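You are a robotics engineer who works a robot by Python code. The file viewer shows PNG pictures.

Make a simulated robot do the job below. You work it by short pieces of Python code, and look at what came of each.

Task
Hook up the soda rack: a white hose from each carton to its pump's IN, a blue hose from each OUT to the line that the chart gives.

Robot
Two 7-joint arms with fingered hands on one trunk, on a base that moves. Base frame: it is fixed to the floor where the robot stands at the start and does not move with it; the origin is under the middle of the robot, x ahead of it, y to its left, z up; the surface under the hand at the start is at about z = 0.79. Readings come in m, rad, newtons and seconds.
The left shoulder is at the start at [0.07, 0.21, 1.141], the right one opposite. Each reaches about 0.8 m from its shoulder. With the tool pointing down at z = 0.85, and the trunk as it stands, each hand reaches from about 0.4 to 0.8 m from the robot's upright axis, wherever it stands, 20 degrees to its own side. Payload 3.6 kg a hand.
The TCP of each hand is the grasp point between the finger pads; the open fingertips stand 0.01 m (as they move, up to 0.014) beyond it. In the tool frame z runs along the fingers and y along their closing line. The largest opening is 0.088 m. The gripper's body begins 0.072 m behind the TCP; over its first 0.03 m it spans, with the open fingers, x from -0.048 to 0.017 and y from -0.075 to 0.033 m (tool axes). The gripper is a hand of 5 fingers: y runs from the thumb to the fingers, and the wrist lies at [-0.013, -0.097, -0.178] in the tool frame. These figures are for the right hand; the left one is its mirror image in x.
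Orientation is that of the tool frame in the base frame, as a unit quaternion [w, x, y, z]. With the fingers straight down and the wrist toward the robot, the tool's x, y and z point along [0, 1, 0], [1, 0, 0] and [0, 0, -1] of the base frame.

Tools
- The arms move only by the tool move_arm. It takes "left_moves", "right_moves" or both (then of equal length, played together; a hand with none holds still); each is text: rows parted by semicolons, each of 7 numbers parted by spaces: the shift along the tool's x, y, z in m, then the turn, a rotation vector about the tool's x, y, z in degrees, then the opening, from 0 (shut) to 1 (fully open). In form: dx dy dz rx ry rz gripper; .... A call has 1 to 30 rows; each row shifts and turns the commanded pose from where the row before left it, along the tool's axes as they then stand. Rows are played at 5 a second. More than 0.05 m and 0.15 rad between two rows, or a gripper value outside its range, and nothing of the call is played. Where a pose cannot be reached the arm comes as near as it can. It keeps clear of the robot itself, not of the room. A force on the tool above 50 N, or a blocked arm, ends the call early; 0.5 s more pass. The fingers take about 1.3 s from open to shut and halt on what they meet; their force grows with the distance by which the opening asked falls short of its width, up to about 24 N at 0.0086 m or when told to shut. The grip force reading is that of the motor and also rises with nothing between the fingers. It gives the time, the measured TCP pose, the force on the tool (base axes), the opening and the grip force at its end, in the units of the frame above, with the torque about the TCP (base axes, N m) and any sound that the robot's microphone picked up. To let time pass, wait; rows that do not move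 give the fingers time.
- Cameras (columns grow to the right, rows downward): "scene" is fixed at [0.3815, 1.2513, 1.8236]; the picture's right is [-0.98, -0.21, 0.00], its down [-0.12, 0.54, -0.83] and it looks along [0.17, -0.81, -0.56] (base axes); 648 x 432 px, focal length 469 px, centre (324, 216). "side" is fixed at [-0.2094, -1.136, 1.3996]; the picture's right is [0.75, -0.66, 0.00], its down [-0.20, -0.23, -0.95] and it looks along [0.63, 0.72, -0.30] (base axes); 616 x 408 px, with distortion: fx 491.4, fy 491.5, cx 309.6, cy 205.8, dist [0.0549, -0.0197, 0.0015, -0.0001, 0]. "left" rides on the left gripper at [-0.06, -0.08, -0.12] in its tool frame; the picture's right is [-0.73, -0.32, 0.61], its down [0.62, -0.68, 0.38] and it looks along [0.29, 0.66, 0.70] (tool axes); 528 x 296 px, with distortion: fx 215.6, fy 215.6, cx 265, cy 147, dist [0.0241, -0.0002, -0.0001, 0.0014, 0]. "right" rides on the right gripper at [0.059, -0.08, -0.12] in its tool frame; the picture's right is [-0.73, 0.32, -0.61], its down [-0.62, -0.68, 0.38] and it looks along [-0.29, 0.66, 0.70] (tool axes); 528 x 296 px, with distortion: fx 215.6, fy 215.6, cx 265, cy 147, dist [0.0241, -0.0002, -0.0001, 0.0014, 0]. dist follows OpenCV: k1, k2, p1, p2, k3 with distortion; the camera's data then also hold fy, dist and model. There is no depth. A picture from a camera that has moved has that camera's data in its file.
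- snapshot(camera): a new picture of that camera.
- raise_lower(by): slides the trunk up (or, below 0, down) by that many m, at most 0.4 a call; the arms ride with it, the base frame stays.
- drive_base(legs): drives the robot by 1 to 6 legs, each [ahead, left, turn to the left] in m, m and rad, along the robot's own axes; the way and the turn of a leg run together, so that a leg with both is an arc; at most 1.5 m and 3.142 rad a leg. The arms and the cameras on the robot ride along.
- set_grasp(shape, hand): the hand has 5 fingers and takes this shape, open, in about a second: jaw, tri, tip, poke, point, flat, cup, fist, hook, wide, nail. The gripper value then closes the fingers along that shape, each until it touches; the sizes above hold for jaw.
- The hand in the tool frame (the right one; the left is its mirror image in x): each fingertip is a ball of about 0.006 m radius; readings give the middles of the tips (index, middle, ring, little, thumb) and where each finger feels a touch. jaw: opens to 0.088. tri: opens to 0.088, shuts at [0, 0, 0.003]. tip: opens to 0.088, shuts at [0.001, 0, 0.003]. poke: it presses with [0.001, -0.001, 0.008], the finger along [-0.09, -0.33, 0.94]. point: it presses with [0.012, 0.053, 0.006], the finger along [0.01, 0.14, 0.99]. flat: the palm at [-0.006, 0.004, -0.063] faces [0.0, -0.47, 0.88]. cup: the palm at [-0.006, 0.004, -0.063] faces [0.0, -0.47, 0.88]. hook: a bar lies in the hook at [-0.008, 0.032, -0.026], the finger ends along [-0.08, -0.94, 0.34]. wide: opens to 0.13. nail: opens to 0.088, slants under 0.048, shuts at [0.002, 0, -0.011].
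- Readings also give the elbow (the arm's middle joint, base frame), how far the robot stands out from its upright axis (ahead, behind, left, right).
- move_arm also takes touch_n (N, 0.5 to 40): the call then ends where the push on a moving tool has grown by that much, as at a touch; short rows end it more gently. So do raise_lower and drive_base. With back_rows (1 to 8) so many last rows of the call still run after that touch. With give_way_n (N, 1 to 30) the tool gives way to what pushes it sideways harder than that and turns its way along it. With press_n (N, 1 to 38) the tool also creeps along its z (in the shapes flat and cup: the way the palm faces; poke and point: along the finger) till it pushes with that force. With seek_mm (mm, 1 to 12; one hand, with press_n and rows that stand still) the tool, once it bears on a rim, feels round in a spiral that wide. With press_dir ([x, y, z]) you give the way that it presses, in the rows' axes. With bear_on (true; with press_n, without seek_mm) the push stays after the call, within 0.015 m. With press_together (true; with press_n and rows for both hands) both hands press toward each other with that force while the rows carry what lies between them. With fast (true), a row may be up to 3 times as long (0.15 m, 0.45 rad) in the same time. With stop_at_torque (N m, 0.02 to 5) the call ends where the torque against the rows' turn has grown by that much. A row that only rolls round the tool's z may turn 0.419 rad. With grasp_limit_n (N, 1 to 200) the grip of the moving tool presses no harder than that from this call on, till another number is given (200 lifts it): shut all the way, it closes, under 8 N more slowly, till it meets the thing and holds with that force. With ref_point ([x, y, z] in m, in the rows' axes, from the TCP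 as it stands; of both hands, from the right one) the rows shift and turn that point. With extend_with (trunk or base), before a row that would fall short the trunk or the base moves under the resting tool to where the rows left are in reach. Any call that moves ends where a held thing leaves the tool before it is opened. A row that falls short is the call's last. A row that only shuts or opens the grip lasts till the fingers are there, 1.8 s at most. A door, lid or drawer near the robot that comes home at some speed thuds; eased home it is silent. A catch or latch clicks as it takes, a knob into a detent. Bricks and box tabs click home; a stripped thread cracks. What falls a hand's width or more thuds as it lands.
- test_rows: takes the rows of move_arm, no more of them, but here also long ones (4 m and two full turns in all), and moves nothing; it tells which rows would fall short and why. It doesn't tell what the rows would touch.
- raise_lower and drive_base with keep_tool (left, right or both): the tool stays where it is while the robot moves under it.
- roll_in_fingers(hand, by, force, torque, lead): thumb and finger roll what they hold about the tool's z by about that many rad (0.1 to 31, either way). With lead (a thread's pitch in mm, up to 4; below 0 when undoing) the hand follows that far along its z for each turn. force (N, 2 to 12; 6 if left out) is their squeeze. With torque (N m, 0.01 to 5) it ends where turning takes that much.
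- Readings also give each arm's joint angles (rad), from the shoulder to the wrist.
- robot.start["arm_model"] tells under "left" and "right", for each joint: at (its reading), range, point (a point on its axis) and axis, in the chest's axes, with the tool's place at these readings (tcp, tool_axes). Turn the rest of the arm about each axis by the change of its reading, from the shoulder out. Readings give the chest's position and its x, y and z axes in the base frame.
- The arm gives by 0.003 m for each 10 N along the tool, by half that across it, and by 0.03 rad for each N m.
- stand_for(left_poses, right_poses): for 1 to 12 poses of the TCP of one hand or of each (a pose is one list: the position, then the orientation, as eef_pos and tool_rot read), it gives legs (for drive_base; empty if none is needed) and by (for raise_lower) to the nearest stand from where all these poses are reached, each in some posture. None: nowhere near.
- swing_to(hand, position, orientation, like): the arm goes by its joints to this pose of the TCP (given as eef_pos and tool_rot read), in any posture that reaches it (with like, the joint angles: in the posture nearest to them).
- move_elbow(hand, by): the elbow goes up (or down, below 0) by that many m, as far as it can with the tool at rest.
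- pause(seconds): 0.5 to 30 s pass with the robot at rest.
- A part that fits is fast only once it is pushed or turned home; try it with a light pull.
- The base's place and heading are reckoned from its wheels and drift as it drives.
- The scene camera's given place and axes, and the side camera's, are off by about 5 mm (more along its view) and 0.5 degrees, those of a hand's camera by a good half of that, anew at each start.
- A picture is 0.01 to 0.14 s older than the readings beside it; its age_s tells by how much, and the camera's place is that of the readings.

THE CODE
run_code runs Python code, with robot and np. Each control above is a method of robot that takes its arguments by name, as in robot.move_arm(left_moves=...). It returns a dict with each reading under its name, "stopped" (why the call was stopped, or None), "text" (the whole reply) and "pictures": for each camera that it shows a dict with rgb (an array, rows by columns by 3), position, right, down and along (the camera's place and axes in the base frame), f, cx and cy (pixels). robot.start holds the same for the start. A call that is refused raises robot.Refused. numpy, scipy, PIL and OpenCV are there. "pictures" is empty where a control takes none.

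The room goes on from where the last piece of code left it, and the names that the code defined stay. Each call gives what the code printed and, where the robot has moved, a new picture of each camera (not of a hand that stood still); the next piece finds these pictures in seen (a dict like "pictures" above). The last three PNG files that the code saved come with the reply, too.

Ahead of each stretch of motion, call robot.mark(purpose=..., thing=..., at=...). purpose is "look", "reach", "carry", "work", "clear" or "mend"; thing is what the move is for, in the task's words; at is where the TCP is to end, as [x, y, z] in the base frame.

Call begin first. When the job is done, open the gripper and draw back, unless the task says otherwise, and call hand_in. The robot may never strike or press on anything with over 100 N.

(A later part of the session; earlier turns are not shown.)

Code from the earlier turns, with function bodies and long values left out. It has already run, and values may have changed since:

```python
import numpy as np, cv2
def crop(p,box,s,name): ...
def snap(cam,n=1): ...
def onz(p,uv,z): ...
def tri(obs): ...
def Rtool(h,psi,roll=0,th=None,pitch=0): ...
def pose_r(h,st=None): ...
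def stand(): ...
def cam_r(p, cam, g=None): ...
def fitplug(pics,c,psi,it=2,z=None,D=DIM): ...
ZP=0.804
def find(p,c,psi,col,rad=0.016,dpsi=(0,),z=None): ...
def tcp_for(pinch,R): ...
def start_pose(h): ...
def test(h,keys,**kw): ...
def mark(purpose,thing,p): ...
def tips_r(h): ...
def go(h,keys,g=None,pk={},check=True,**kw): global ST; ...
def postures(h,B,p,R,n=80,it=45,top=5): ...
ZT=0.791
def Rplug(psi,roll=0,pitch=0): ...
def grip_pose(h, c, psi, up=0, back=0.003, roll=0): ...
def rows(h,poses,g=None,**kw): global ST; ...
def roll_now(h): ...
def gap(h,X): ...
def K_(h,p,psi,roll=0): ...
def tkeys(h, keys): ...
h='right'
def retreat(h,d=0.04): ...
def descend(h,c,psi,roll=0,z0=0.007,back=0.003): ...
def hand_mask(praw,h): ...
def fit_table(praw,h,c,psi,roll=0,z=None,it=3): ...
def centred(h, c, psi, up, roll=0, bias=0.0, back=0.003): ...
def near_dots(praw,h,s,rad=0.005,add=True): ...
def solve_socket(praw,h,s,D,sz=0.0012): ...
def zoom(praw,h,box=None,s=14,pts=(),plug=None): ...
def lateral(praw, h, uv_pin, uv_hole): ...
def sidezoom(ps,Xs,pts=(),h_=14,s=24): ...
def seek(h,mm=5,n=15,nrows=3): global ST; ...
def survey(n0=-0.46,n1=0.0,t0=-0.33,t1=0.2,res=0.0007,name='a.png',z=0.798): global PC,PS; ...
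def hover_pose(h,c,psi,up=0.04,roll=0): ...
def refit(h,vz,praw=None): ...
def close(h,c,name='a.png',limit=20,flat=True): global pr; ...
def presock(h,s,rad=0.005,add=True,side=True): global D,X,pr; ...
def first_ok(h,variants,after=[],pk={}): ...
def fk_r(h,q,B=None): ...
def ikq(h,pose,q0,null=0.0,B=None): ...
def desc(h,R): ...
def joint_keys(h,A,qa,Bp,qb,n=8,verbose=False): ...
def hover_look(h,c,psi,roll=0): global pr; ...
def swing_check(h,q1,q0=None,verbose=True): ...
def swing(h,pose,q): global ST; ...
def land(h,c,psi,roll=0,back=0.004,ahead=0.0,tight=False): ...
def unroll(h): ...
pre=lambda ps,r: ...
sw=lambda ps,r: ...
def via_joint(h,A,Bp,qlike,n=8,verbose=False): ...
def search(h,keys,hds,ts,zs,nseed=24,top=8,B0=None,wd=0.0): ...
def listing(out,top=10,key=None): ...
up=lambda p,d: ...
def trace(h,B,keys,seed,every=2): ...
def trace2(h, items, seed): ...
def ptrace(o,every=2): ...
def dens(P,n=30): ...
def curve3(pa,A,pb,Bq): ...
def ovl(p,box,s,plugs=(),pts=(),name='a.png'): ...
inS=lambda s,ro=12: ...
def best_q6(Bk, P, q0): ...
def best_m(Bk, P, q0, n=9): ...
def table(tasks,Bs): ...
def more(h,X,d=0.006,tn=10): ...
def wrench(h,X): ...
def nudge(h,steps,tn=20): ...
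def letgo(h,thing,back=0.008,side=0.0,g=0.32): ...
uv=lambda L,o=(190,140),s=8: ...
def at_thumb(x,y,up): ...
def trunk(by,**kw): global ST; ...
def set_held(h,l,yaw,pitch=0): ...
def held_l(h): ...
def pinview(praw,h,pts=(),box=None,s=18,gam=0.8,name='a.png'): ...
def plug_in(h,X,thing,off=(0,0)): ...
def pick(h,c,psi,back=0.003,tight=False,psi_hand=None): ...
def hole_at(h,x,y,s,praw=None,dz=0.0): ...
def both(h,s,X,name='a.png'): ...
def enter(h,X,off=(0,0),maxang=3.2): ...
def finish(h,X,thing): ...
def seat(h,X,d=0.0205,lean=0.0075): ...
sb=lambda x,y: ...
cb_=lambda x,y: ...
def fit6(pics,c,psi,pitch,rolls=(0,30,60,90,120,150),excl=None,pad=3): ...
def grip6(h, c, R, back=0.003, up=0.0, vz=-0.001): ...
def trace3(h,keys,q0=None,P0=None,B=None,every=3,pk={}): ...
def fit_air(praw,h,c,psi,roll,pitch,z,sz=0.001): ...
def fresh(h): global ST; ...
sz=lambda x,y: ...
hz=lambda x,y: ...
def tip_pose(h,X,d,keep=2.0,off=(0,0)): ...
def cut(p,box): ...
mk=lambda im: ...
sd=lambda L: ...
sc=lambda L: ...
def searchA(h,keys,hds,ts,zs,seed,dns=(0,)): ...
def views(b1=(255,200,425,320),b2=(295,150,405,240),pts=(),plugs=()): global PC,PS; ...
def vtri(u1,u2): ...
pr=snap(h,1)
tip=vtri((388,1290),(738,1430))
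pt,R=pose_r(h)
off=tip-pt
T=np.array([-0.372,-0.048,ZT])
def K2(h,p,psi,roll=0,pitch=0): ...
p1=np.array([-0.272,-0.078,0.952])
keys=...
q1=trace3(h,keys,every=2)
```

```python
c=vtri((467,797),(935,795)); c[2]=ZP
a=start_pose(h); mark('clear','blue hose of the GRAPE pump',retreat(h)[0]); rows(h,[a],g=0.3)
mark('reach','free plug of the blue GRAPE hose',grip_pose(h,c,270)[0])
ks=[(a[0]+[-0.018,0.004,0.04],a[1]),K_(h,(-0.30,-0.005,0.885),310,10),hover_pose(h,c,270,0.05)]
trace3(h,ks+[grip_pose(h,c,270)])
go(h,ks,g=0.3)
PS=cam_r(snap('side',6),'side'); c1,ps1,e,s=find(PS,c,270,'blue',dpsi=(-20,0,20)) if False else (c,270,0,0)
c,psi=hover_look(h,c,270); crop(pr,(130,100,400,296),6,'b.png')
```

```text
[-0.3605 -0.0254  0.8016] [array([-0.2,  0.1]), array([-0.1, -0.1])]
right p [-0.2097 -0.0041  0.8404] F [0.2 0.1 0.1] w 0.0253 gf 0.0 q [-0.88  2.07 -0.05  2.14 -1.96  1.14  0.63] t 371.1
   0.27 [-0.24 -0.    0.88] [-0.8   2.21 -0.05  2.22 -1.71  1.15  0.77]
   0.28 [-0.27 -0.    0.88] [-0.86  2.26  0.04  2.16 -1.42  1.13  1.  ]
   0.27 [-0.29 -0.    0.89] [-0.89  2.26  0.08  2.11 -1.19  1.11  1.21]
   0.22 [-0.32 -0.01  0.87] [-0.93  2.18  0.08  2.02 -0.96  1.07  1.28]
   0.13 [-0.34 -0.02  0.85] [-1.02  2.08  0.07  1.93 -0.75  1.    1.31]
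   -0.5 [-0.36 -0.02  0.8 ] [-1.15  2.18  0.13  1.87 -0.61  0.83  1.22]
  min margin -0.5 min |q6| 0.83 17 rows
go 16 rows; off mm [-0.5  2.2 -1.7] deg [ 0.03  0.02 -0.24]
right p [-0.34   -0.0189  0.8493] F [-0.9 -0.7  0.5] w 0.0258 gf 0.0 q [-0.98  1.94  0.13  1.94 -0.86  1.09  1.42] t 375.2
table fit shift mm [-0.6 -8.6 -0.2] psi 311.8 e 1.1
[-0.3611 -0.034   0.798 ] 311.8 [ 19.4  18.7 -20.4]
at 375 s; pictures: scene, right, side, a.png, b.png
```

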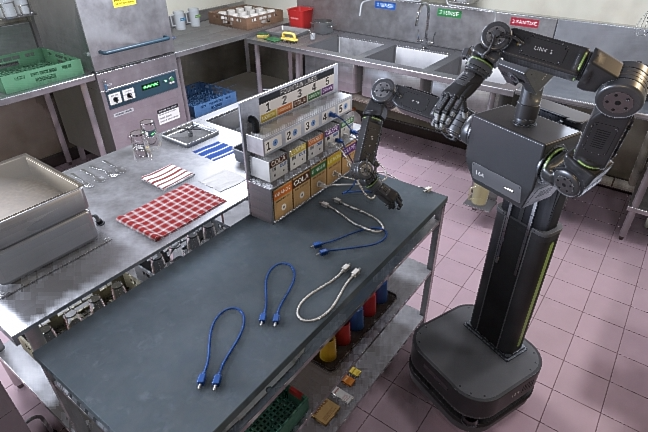

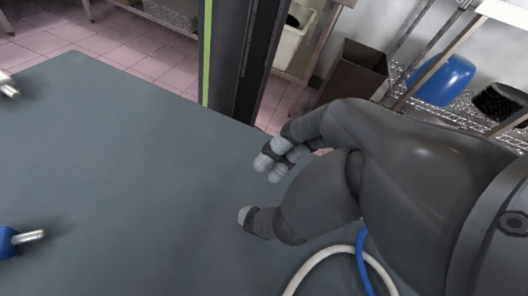

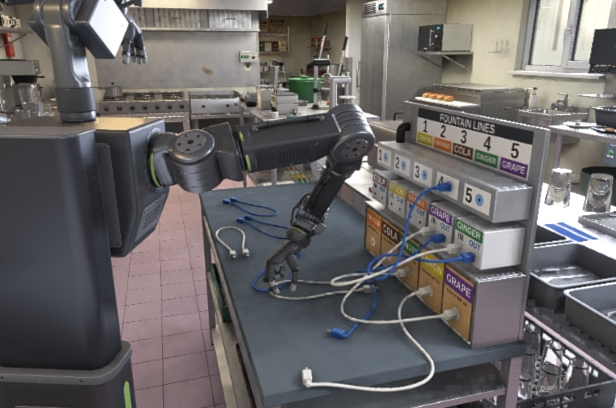

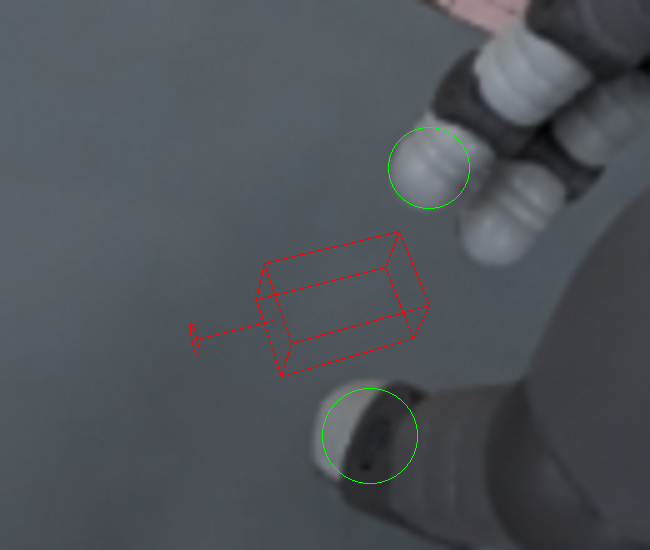

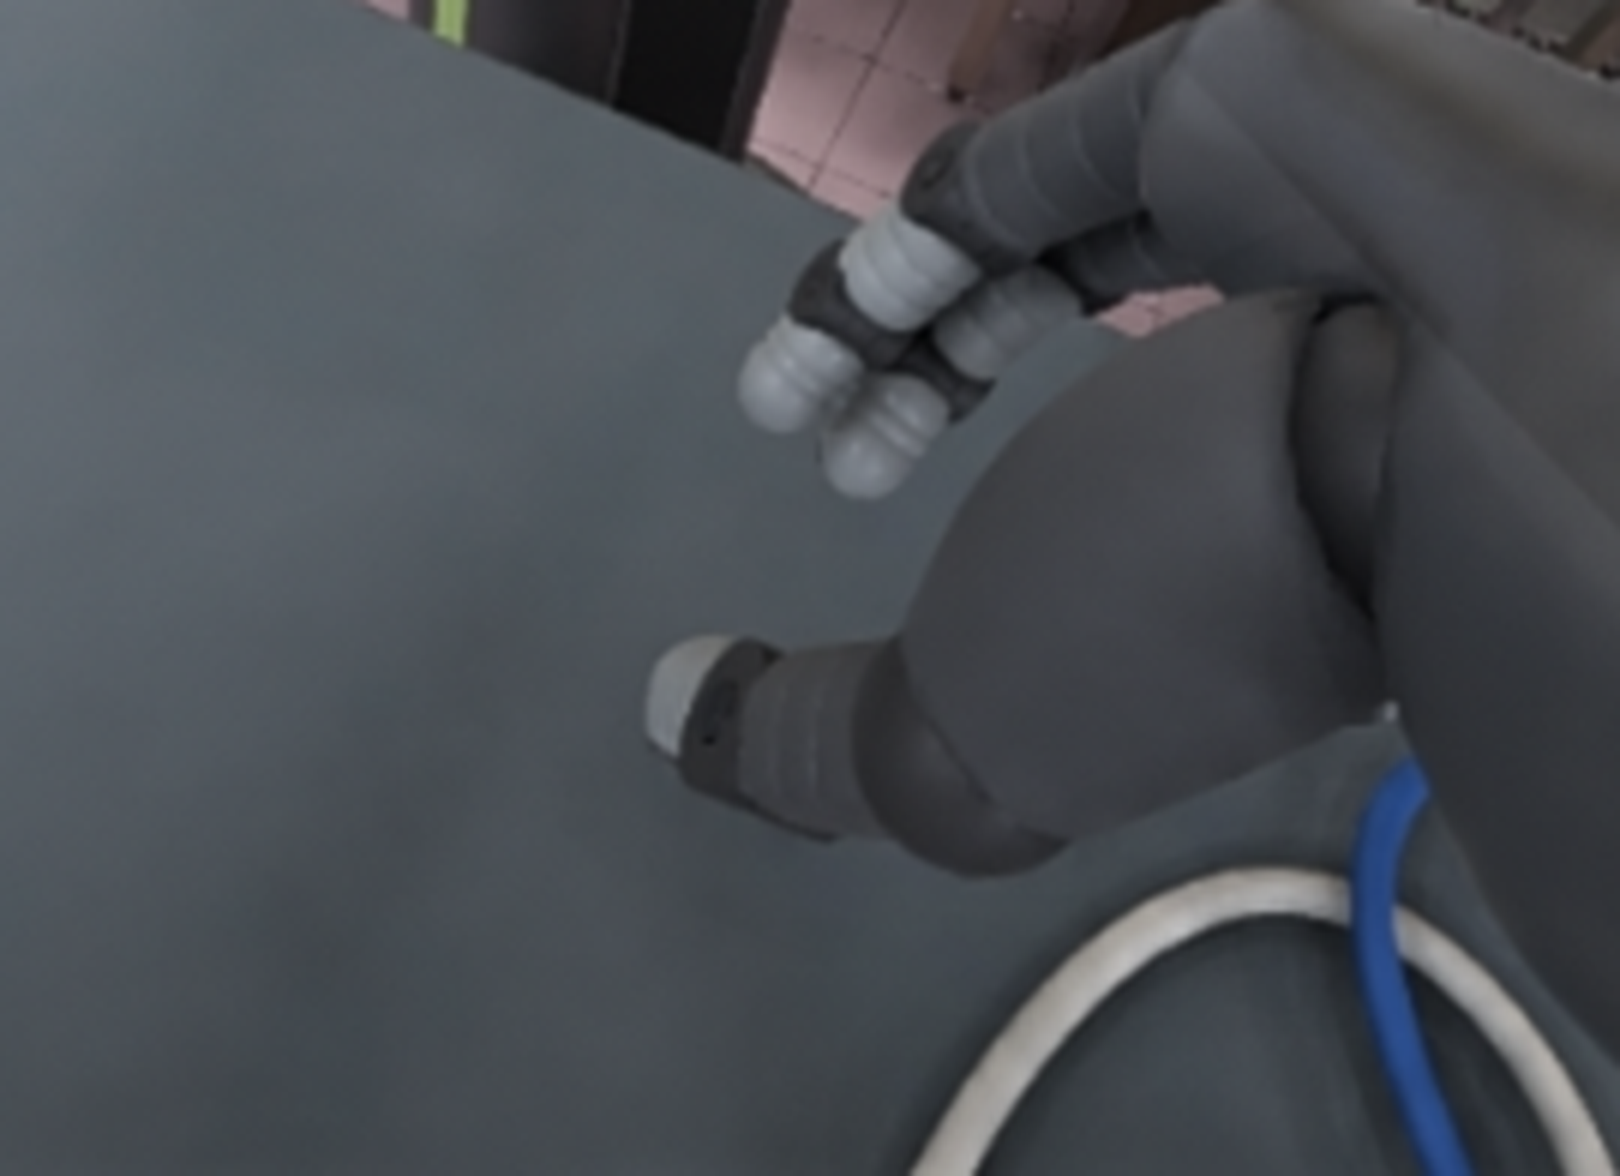

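```python
views((290,240,440,360),(340,150,440,225)); crop(pr,(0,0,200,296),4,'c.png')
```

```text
scales (290, 240) 10 (340, 150) 14
at 375 s; pictures: a.png, b.png, c.png
```

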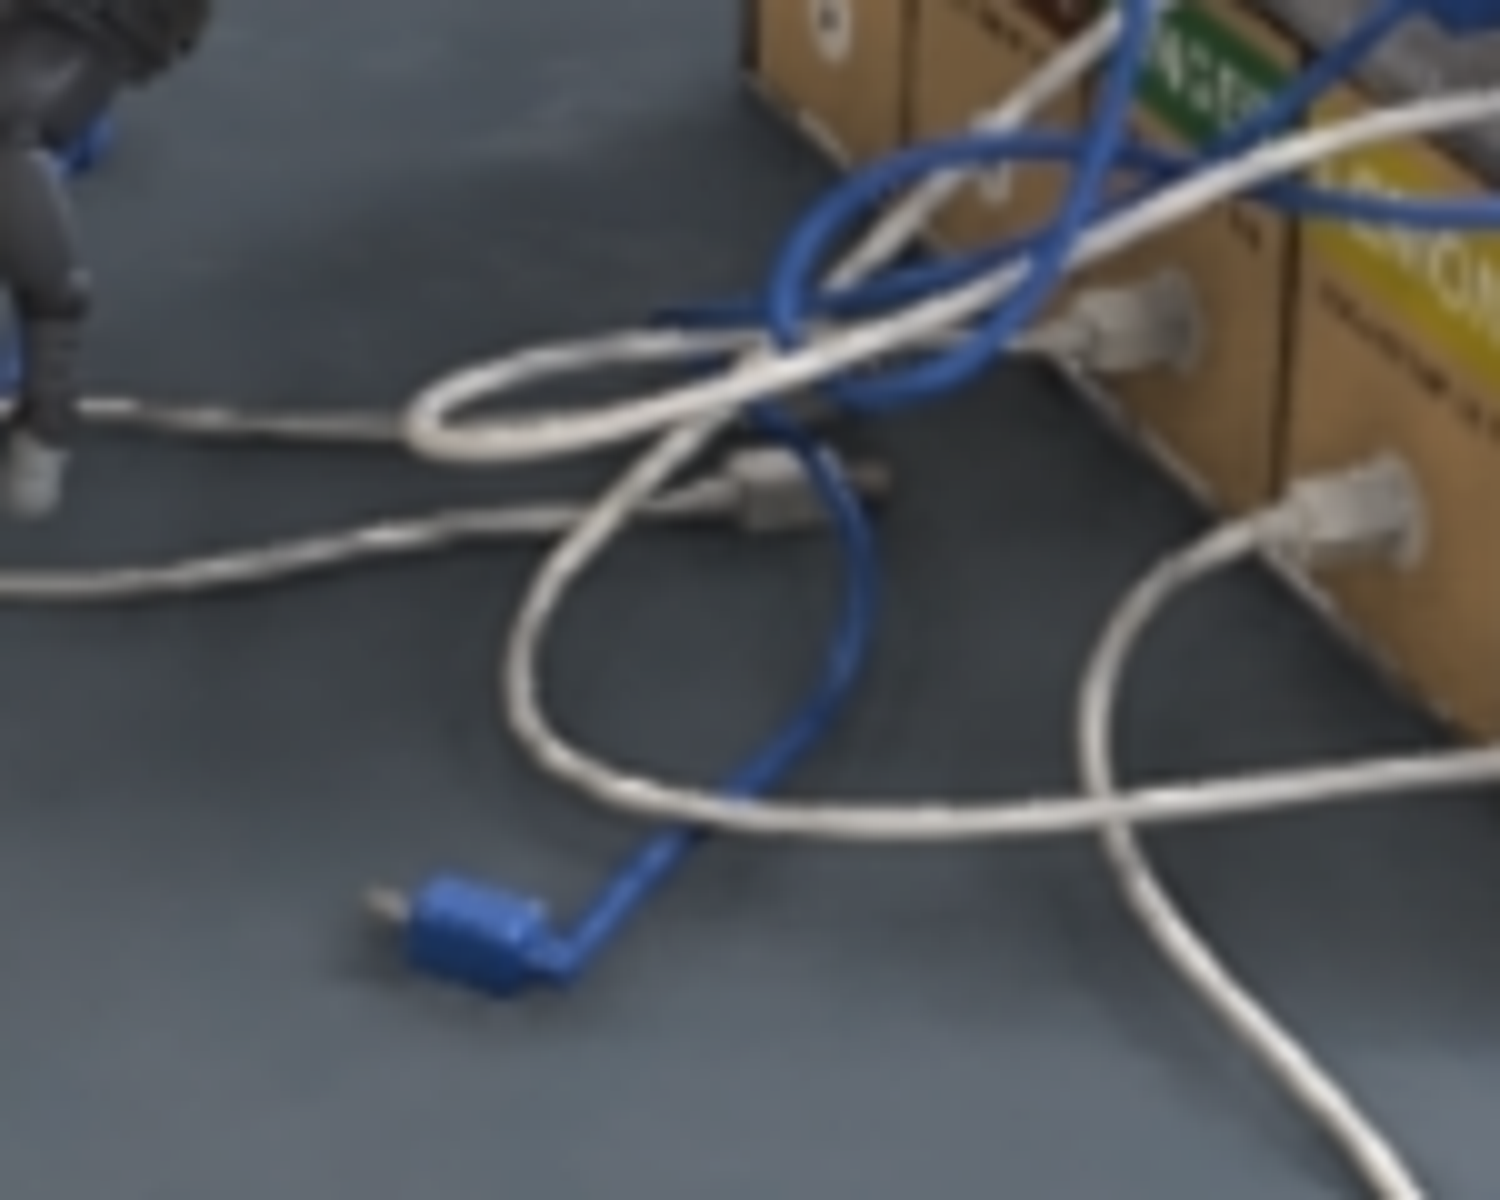

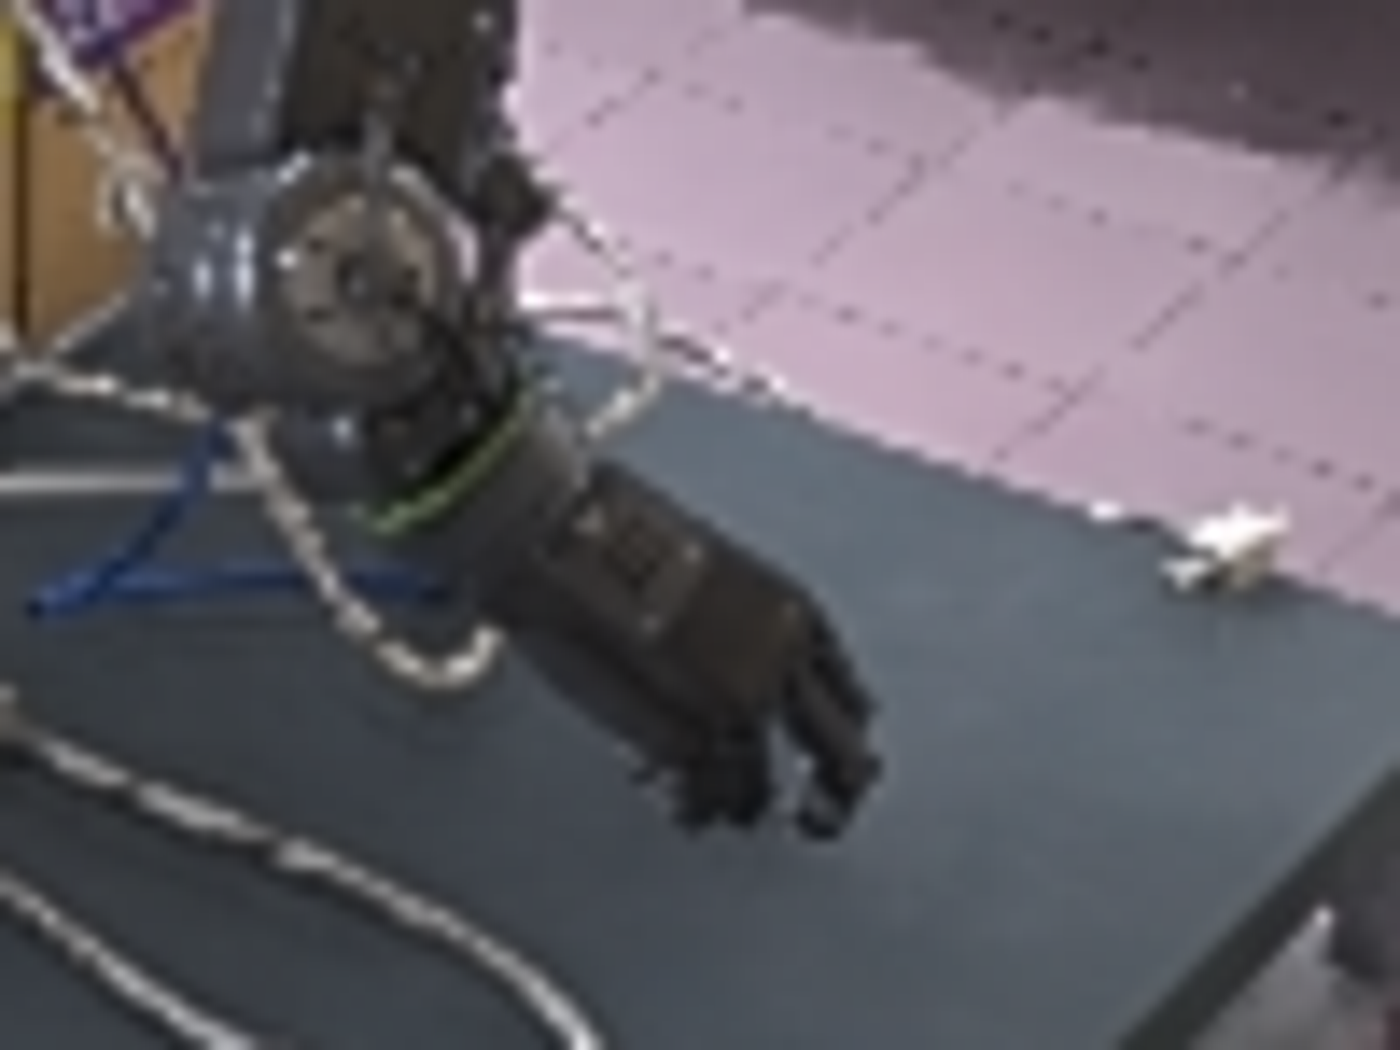

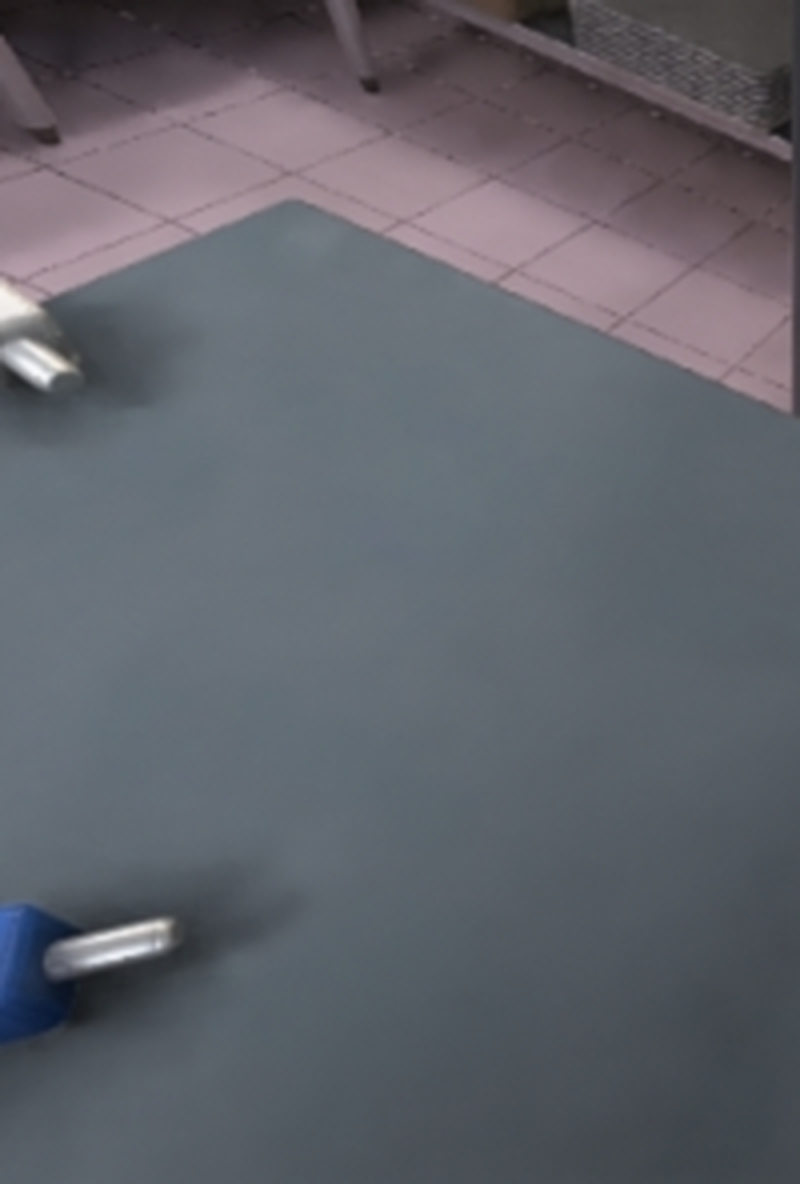

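```python
ph=cam_r(pr,h); tipx,e=tri([(PS,(np.array([368,897])+0.5)/10-0.5+[290,240]),(ph,(np.array([178,930])+0.5)/4-0.5)]); print(tipx,e)
c0=onz(PS,[(np.array([476,935])+0.5)/10-0.5+[290,240]],ZP)[0]; print(c0, np.degrees(np.arctan2(*(tipx-c0)[[1,0]])))
c,psi,e=fitplug([PS],c0,130); print(c,psi,e)
ovl(PS,(315,315,365,350),24,[(c,Rplug(psi))],name='a.png')
for ps in (psi,psi+15,psi+30,psi+45):
    print('psi',ps); q1=trace3(h,[K_(h,(-0.34,-0.08,0.88),210,5),hover_pose(h,c,ps,0.06),grip_pose(h,c,ps)],every=0); print(q1.round(2))
    print([(round(m,2),q.round(1).tolist()) for m,q,_ in postures(h,stand(),*grip_pose(h,c,ps))])
```

```text
[-0.2733 -0.143   0.7975] [array([-0.3,  0. ]), array([-1.2,  0.7])]
[-0.2552 -0.1658  0.7982] 128.49140736442723
[-0.2539 -0.1665  0.7982] 131.19986583420535 9.818983069083547
psi 131.19986583420535
  min margin 0.15 min |q6| 0.57 21 rows
[ 0.94  2.02 -2.41  1.88  1.19  0.61  0.67]
[(np.float64(0.51), [0.3, 1.8, -2.0, 1.9, 1.5, 0.9, 0.6]), (np.float64(0.42), [-0.0, 1.8, -1.8, 1.9, -1.6, -1.0, -2.6]), (np.float64(0.27), [2.5, 1.3, 1.9, 1.9, 1.6, 1.1, 0.6]), (np.float64(0.27), [2.5, 1.3, 1.9, 1.9, -1.5, -1.1, -2.6]), (np.float64(0.24), [-0.9, 0.1, 1.1, 1.9, -1.6, 1.1, 2.6])]
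psi 146.19986583420535
  min margin 0.22 min |q6| 0.63 19 rows
[ 0.73  1.91 -2.25  1.77  0.95  0.73  0.79]
[(np.float64(0.55), [0.3, 1.8, -2.0, 1.8, 1.1, 0.9, 0.7]), (np.float64(0.54), [0.4, 1.8, -2.0, 1.8, -2.0, -0.8, -2.5]), (np.float64(0.31), [2.5, 1.3, 1.9, 1.8, -1.7, -1.1, -2.6]), (np.float64(0.31), [2.5, 1.3, 1.9, 1.8, 1.4, 1.1, 0.6]), (np.float64(0.19), [-1.0, 0.3, 1.0, 1.8, 1.7, -1.2, -0.7])]
psi 161.19986583420535
  min margin 0.22 min |q6| 0.65 17 rows
[ 0.56  1.86 -2.08  1.68  0.71  0.81  0.86]
[(np.float64(0.57), [0.4, 1.8, -2.0, 1.7, 0.8, 0.8, 0.8]), (np.float64(0.55), [0.3, 1.8, -1.9, 1.7, -2.3, -0.9, -2.4]), (np.float64(0.34), [2.5, 1.3, 1.9, 1.7, -2.0, -1.1, -2.5]), (np.float64(0.34), [2.5, 1.3, 2.0, 1.7, 1.1, 1.1, 0.6]), (np.float64(0.18), [1.7, 2.4, -2.4, 1.7, 2.4, -0.8, -1.2])]
psi 176.19986583420535
  min margin 0.22 min |q6| 0.67 15 rows
[ 0.42  1.81 -1.9   1.59  0.47  0.88  0.92]
[(np.float64(0.54), [0.5, 1.8, -1.9, 1.6, 0.4, 0.9, 0.9]), (np.float64(0.44), [-0.3, 1.8, -1.4, 1.6, -2.4, -1.0, -2.4]), (np.float64(0.37), [2.5, 1.3, 2.0, 1.6, 0.9, 1.0, 0.7]), (np.float64(0.36), [2.5, 1.3, 2.0, 1.6, -2.3, -1.1, -2.5]), (np.float64(0.19), [1.3, 2.0, -2.4, 1.6, -0.1, 0.8, 1.4])]
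at 375 s; pictures: a.png
```

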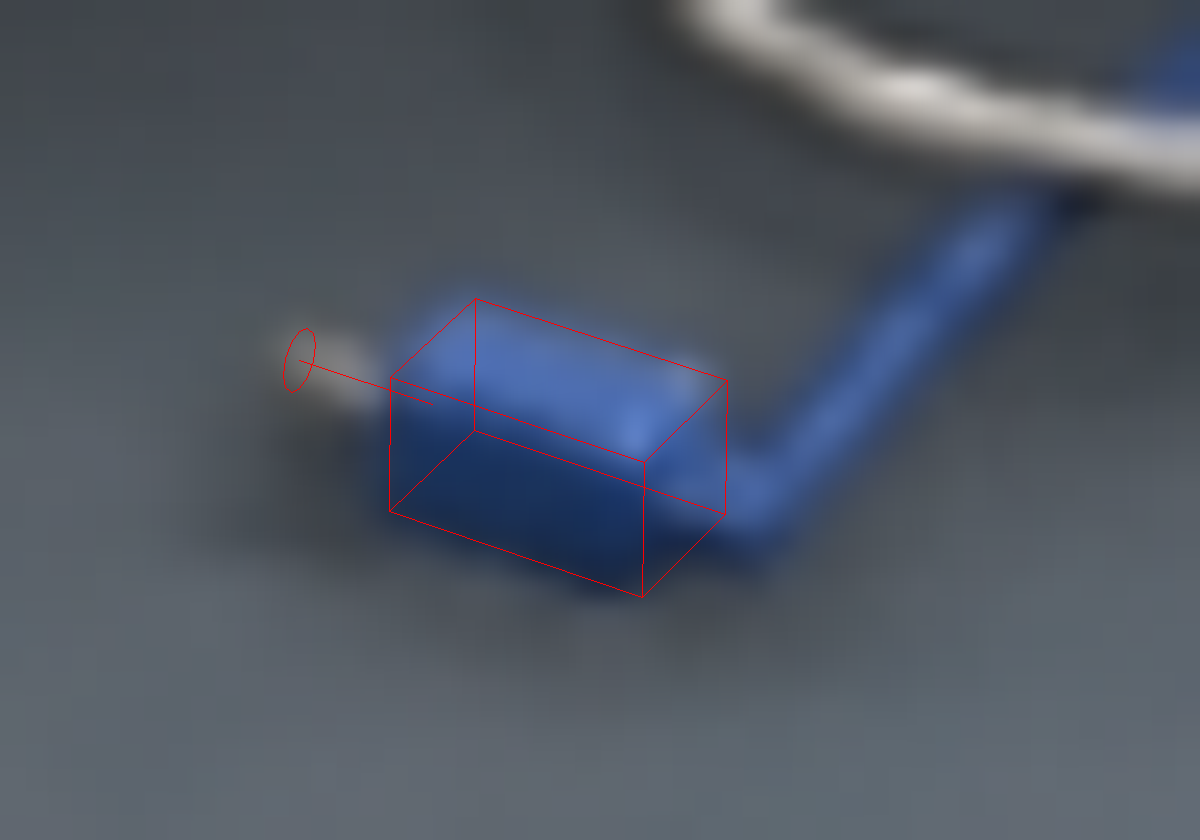

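```python
psi=130.0
mark('reach','free plug of the blue GRAPE hose',grip_pose(h,c,psi)[0])
hp=hover_pose(h,c,psi,0.032); hp=(hp[0]-hp[1][:,1]*0.006,hp[1])
ks=[K_(h,(-0.355,-0.08,0.875),215,5),K_(h,(-0.33,-0.18,0.865),160,0),(hp[0]+[-0.02,-0.016,0.01],hp[1]),hp]
trace3(h,ks+[grip_pose(h,c,psi)],every=4); print(test(h,ks+[grip_pose(h,c,psi)]))
if go(h,ks,g=0.3):
    c,psi=hover_look(h,c,psi); crop(pr,(130,100,400,296),6,'b.png')
```

```text
0.49 [-0.35 -0.05  0.86] [-0.39  1.89 -0.53  2.03 -0.68  0.89  1.52]
   0.36 [-0.35 -0.08  0.88] [-0.    2.04 -1.14  2.15 -0.24  0.61  1.35]
   0.39 [-0.34 -0.14  0.87] [ 0.42  2.11 -1.79  2.12  0.24  0.6   1.  ]
   0.35 [-0.32 -0.18  0.86] [ 0.68  2.18 -2.22  2.05  0.7   0.67  0.78]
   0.19 [-0.26 -0.18  0.82] [ 0.86  2.07 -2.37  1.94  1.2   0.63  0.65]
   0.19 [-0.25 -0.17  0.8 ] [ 0.85  1.98 -2.38  1.89  1.28  0.67  0.62]
  min margin 0.19 min |q6| 0.59 21 rows
every row is in reach
go 20 rows; off mm [-0.9  0.7  0. ] deg [0.06 0.01 0.53]
right p [-0.267  -0.1815  0.833 ] F [ 0.5  0.3 -0.2] w 0.0258 gf 0.1 q [ 1.04  2.25 -2.4   1.99  0.9   0.48  0.84] t 379.6
table fit shift mm [ 0.6  3.9 -0.2] psi 129.7 e 11.2
[-0.2533 -0.1626  0.798 ] 129.7 [ 19.4  18.7 -20.4]
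at 380 s; pictures: scene, right, side, a.png, b.png
```

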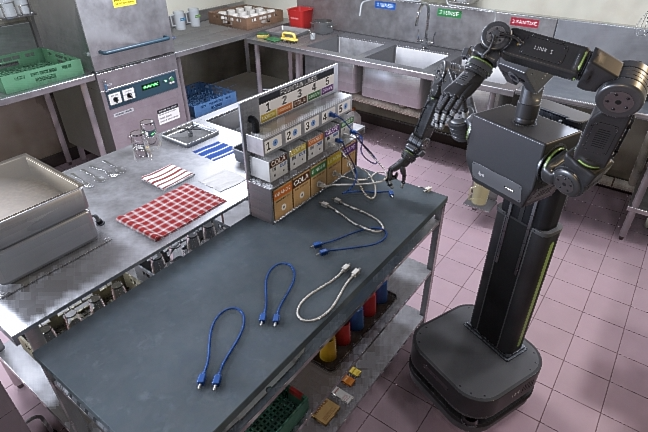

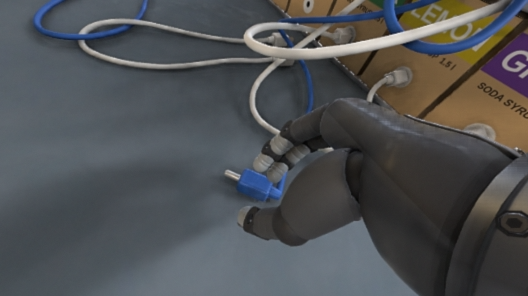

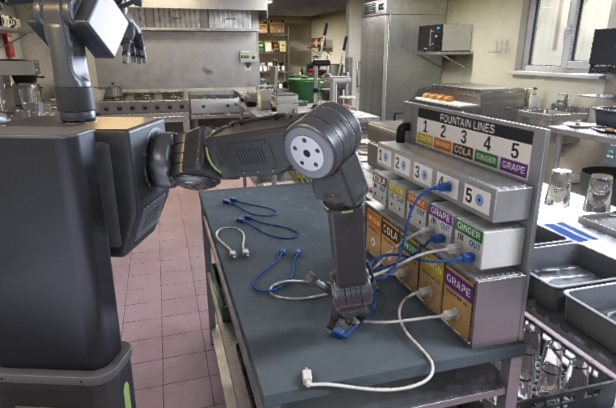

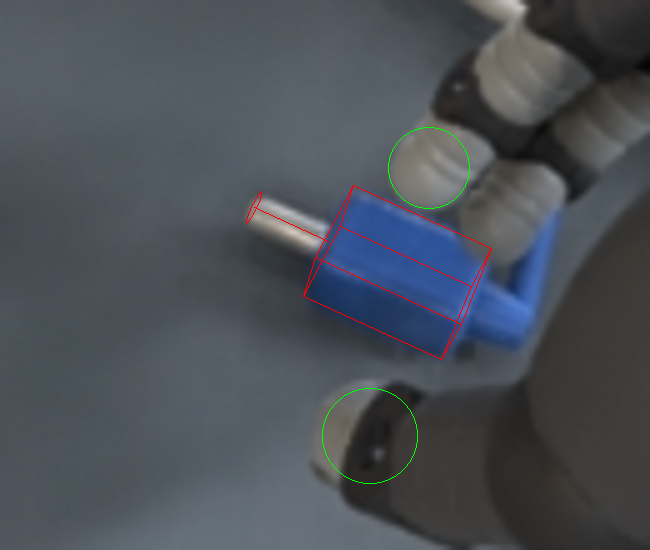

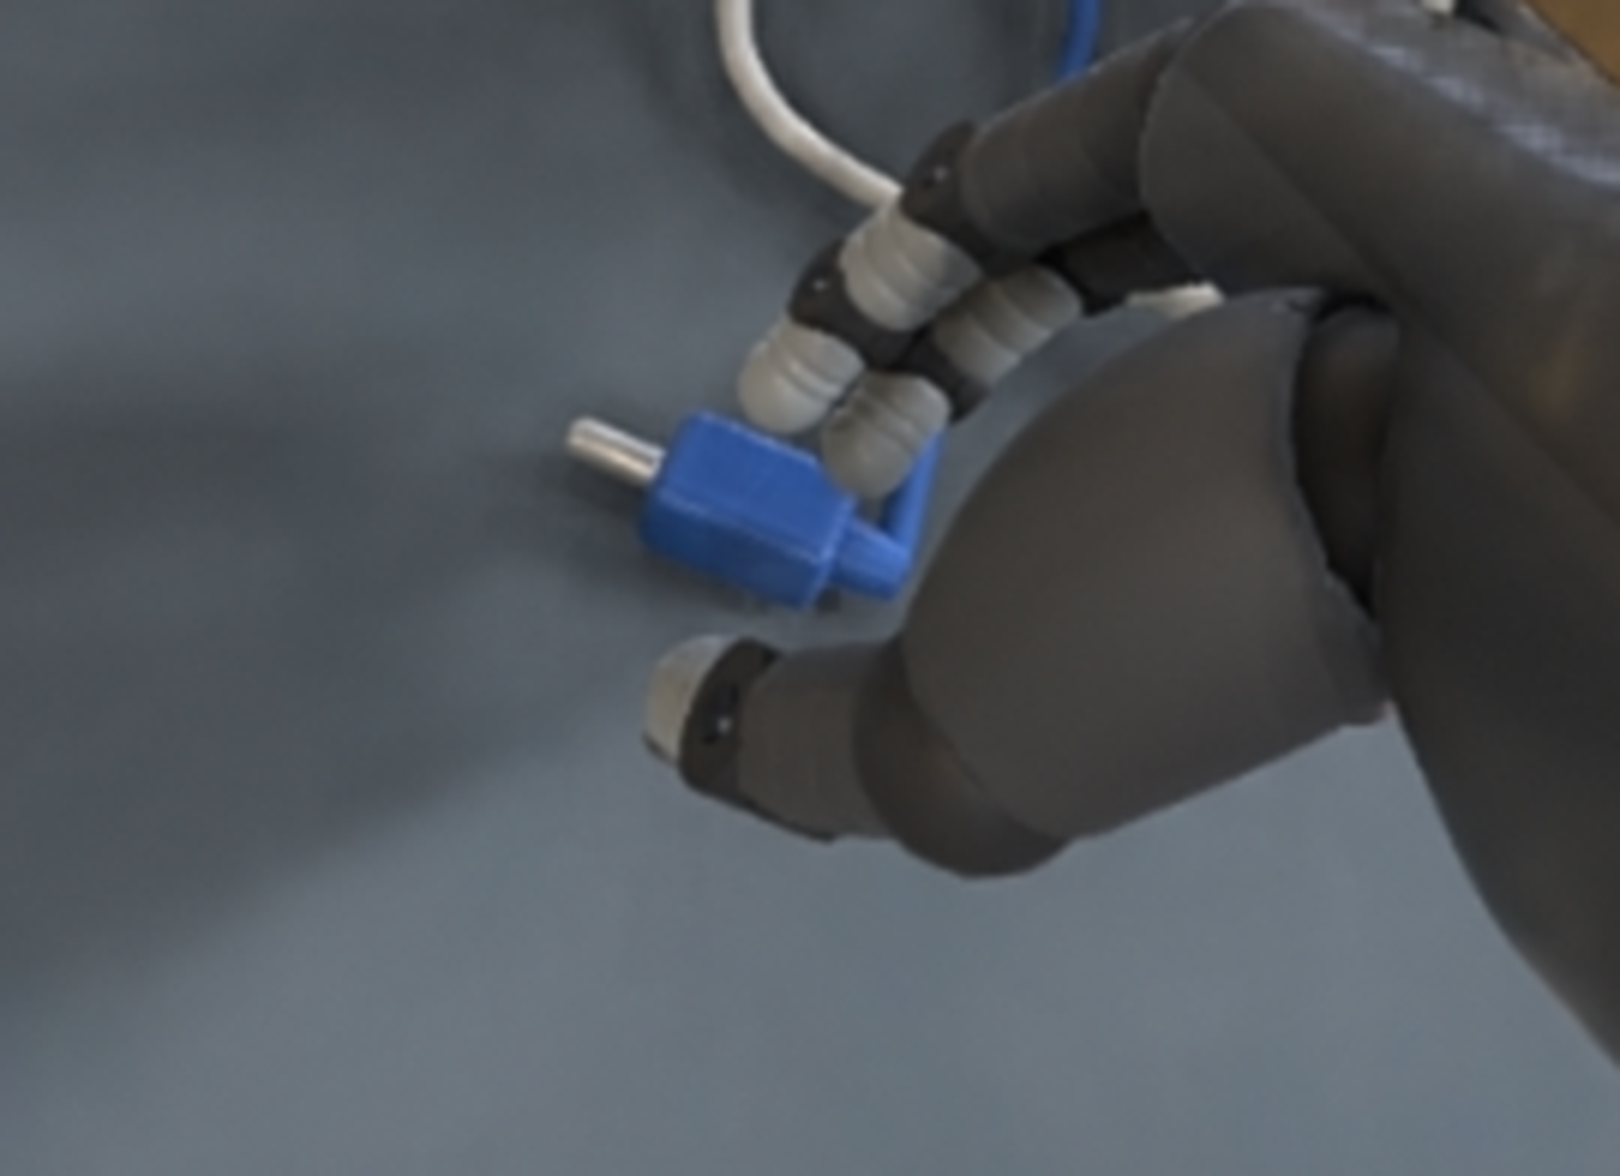

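```python
pick(h,c,psi,back=0.0025); print(held_l(h))
```

```text
right p [-0.2508 -0.1671  0.8027] F [ 0.9 -0.5  0.2] w 0.0259 gf 0.1 q [ 1.17  2.17 -2.48  1.9   0.96  0.44  0.81] t 383.0
   tips [[7.3, 19.4, 2.9], [-0.3, -20.4, 2.3]] touch [[-11.0, 18.8, 10.1]]
  EXTRA: ["stopped in row 14 (right hand): the force on the tool changed by as much as was asked; the commanded pose now lies on the row's line, as far along as the tool got"]
   tips z [0.0122 0.0058 0.0094]
table fit shift mm [ 4.9 -8.8  0. ] psi 131.6 e 14.6
[-0.2484 -0.1714  0.798 ] 131.6 [ 19.4  18.7 -20.4]
plug in grip axes [-0.0057  0.0013 -0.0021]
NOT CLOSED
(array([2.6, 1. , 0. ]), array([  0.3, -15. ,   2.3]))
at 383 s; pictures: scene, right, side, a.png, b.png
```

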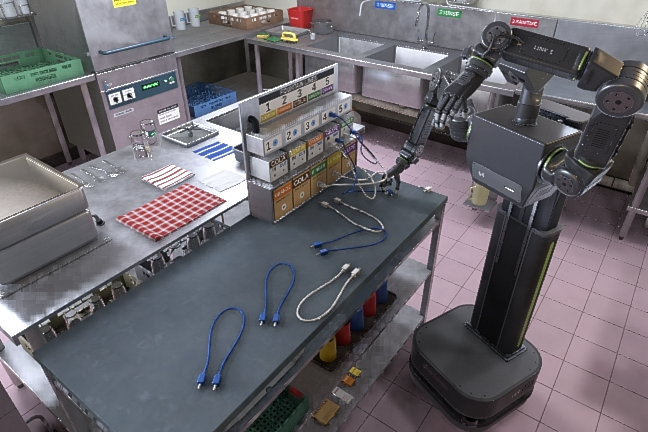

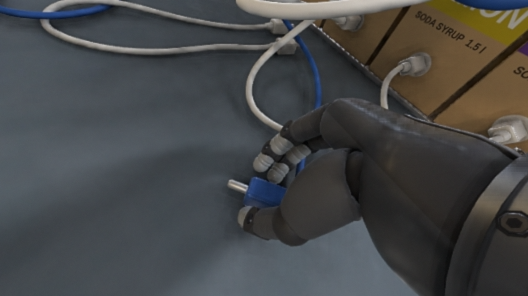

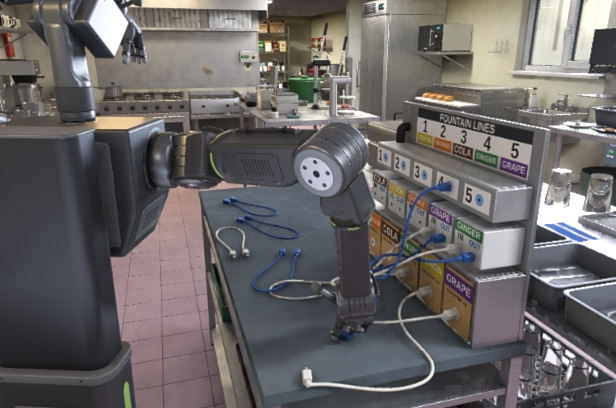

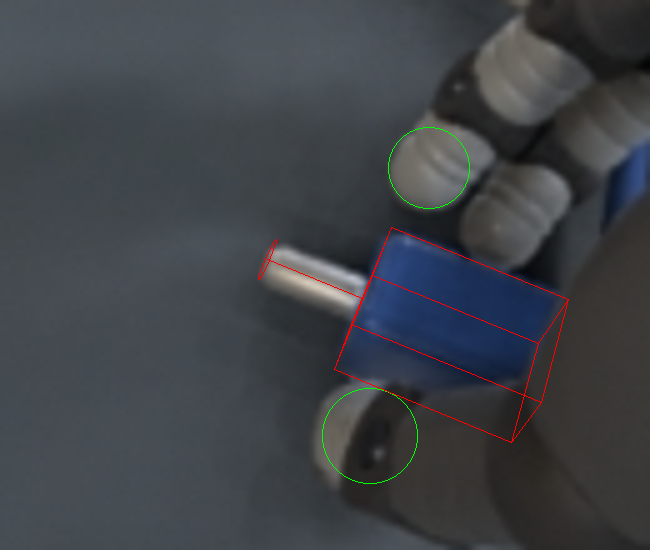

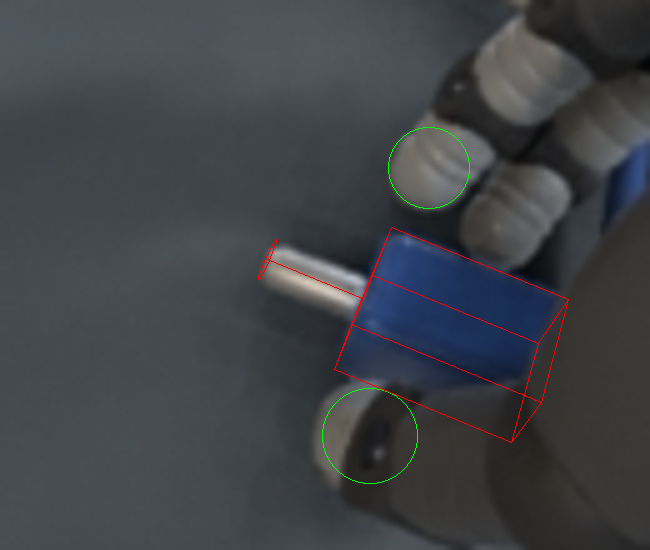

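```python
views((310,290,410,360),(365,165,425,210)); crop(pr,(200,60,380,240),7,'c.png'); print(tips_r(h).round(4))
```

```text
scales (310, 290) 15 (365, 165) 23
[[-0.2403 -0.1487  0.8033]
 [-0.2322 -0.1595  0.7969]
 [-0.2302 -0.2007  0.8356]
 [-0.2231 -0.2103  0.8374]
 [-0.2664 -0.1796  0.8005]]
at 383 s; pictures: a.png, b.png, c.png
```

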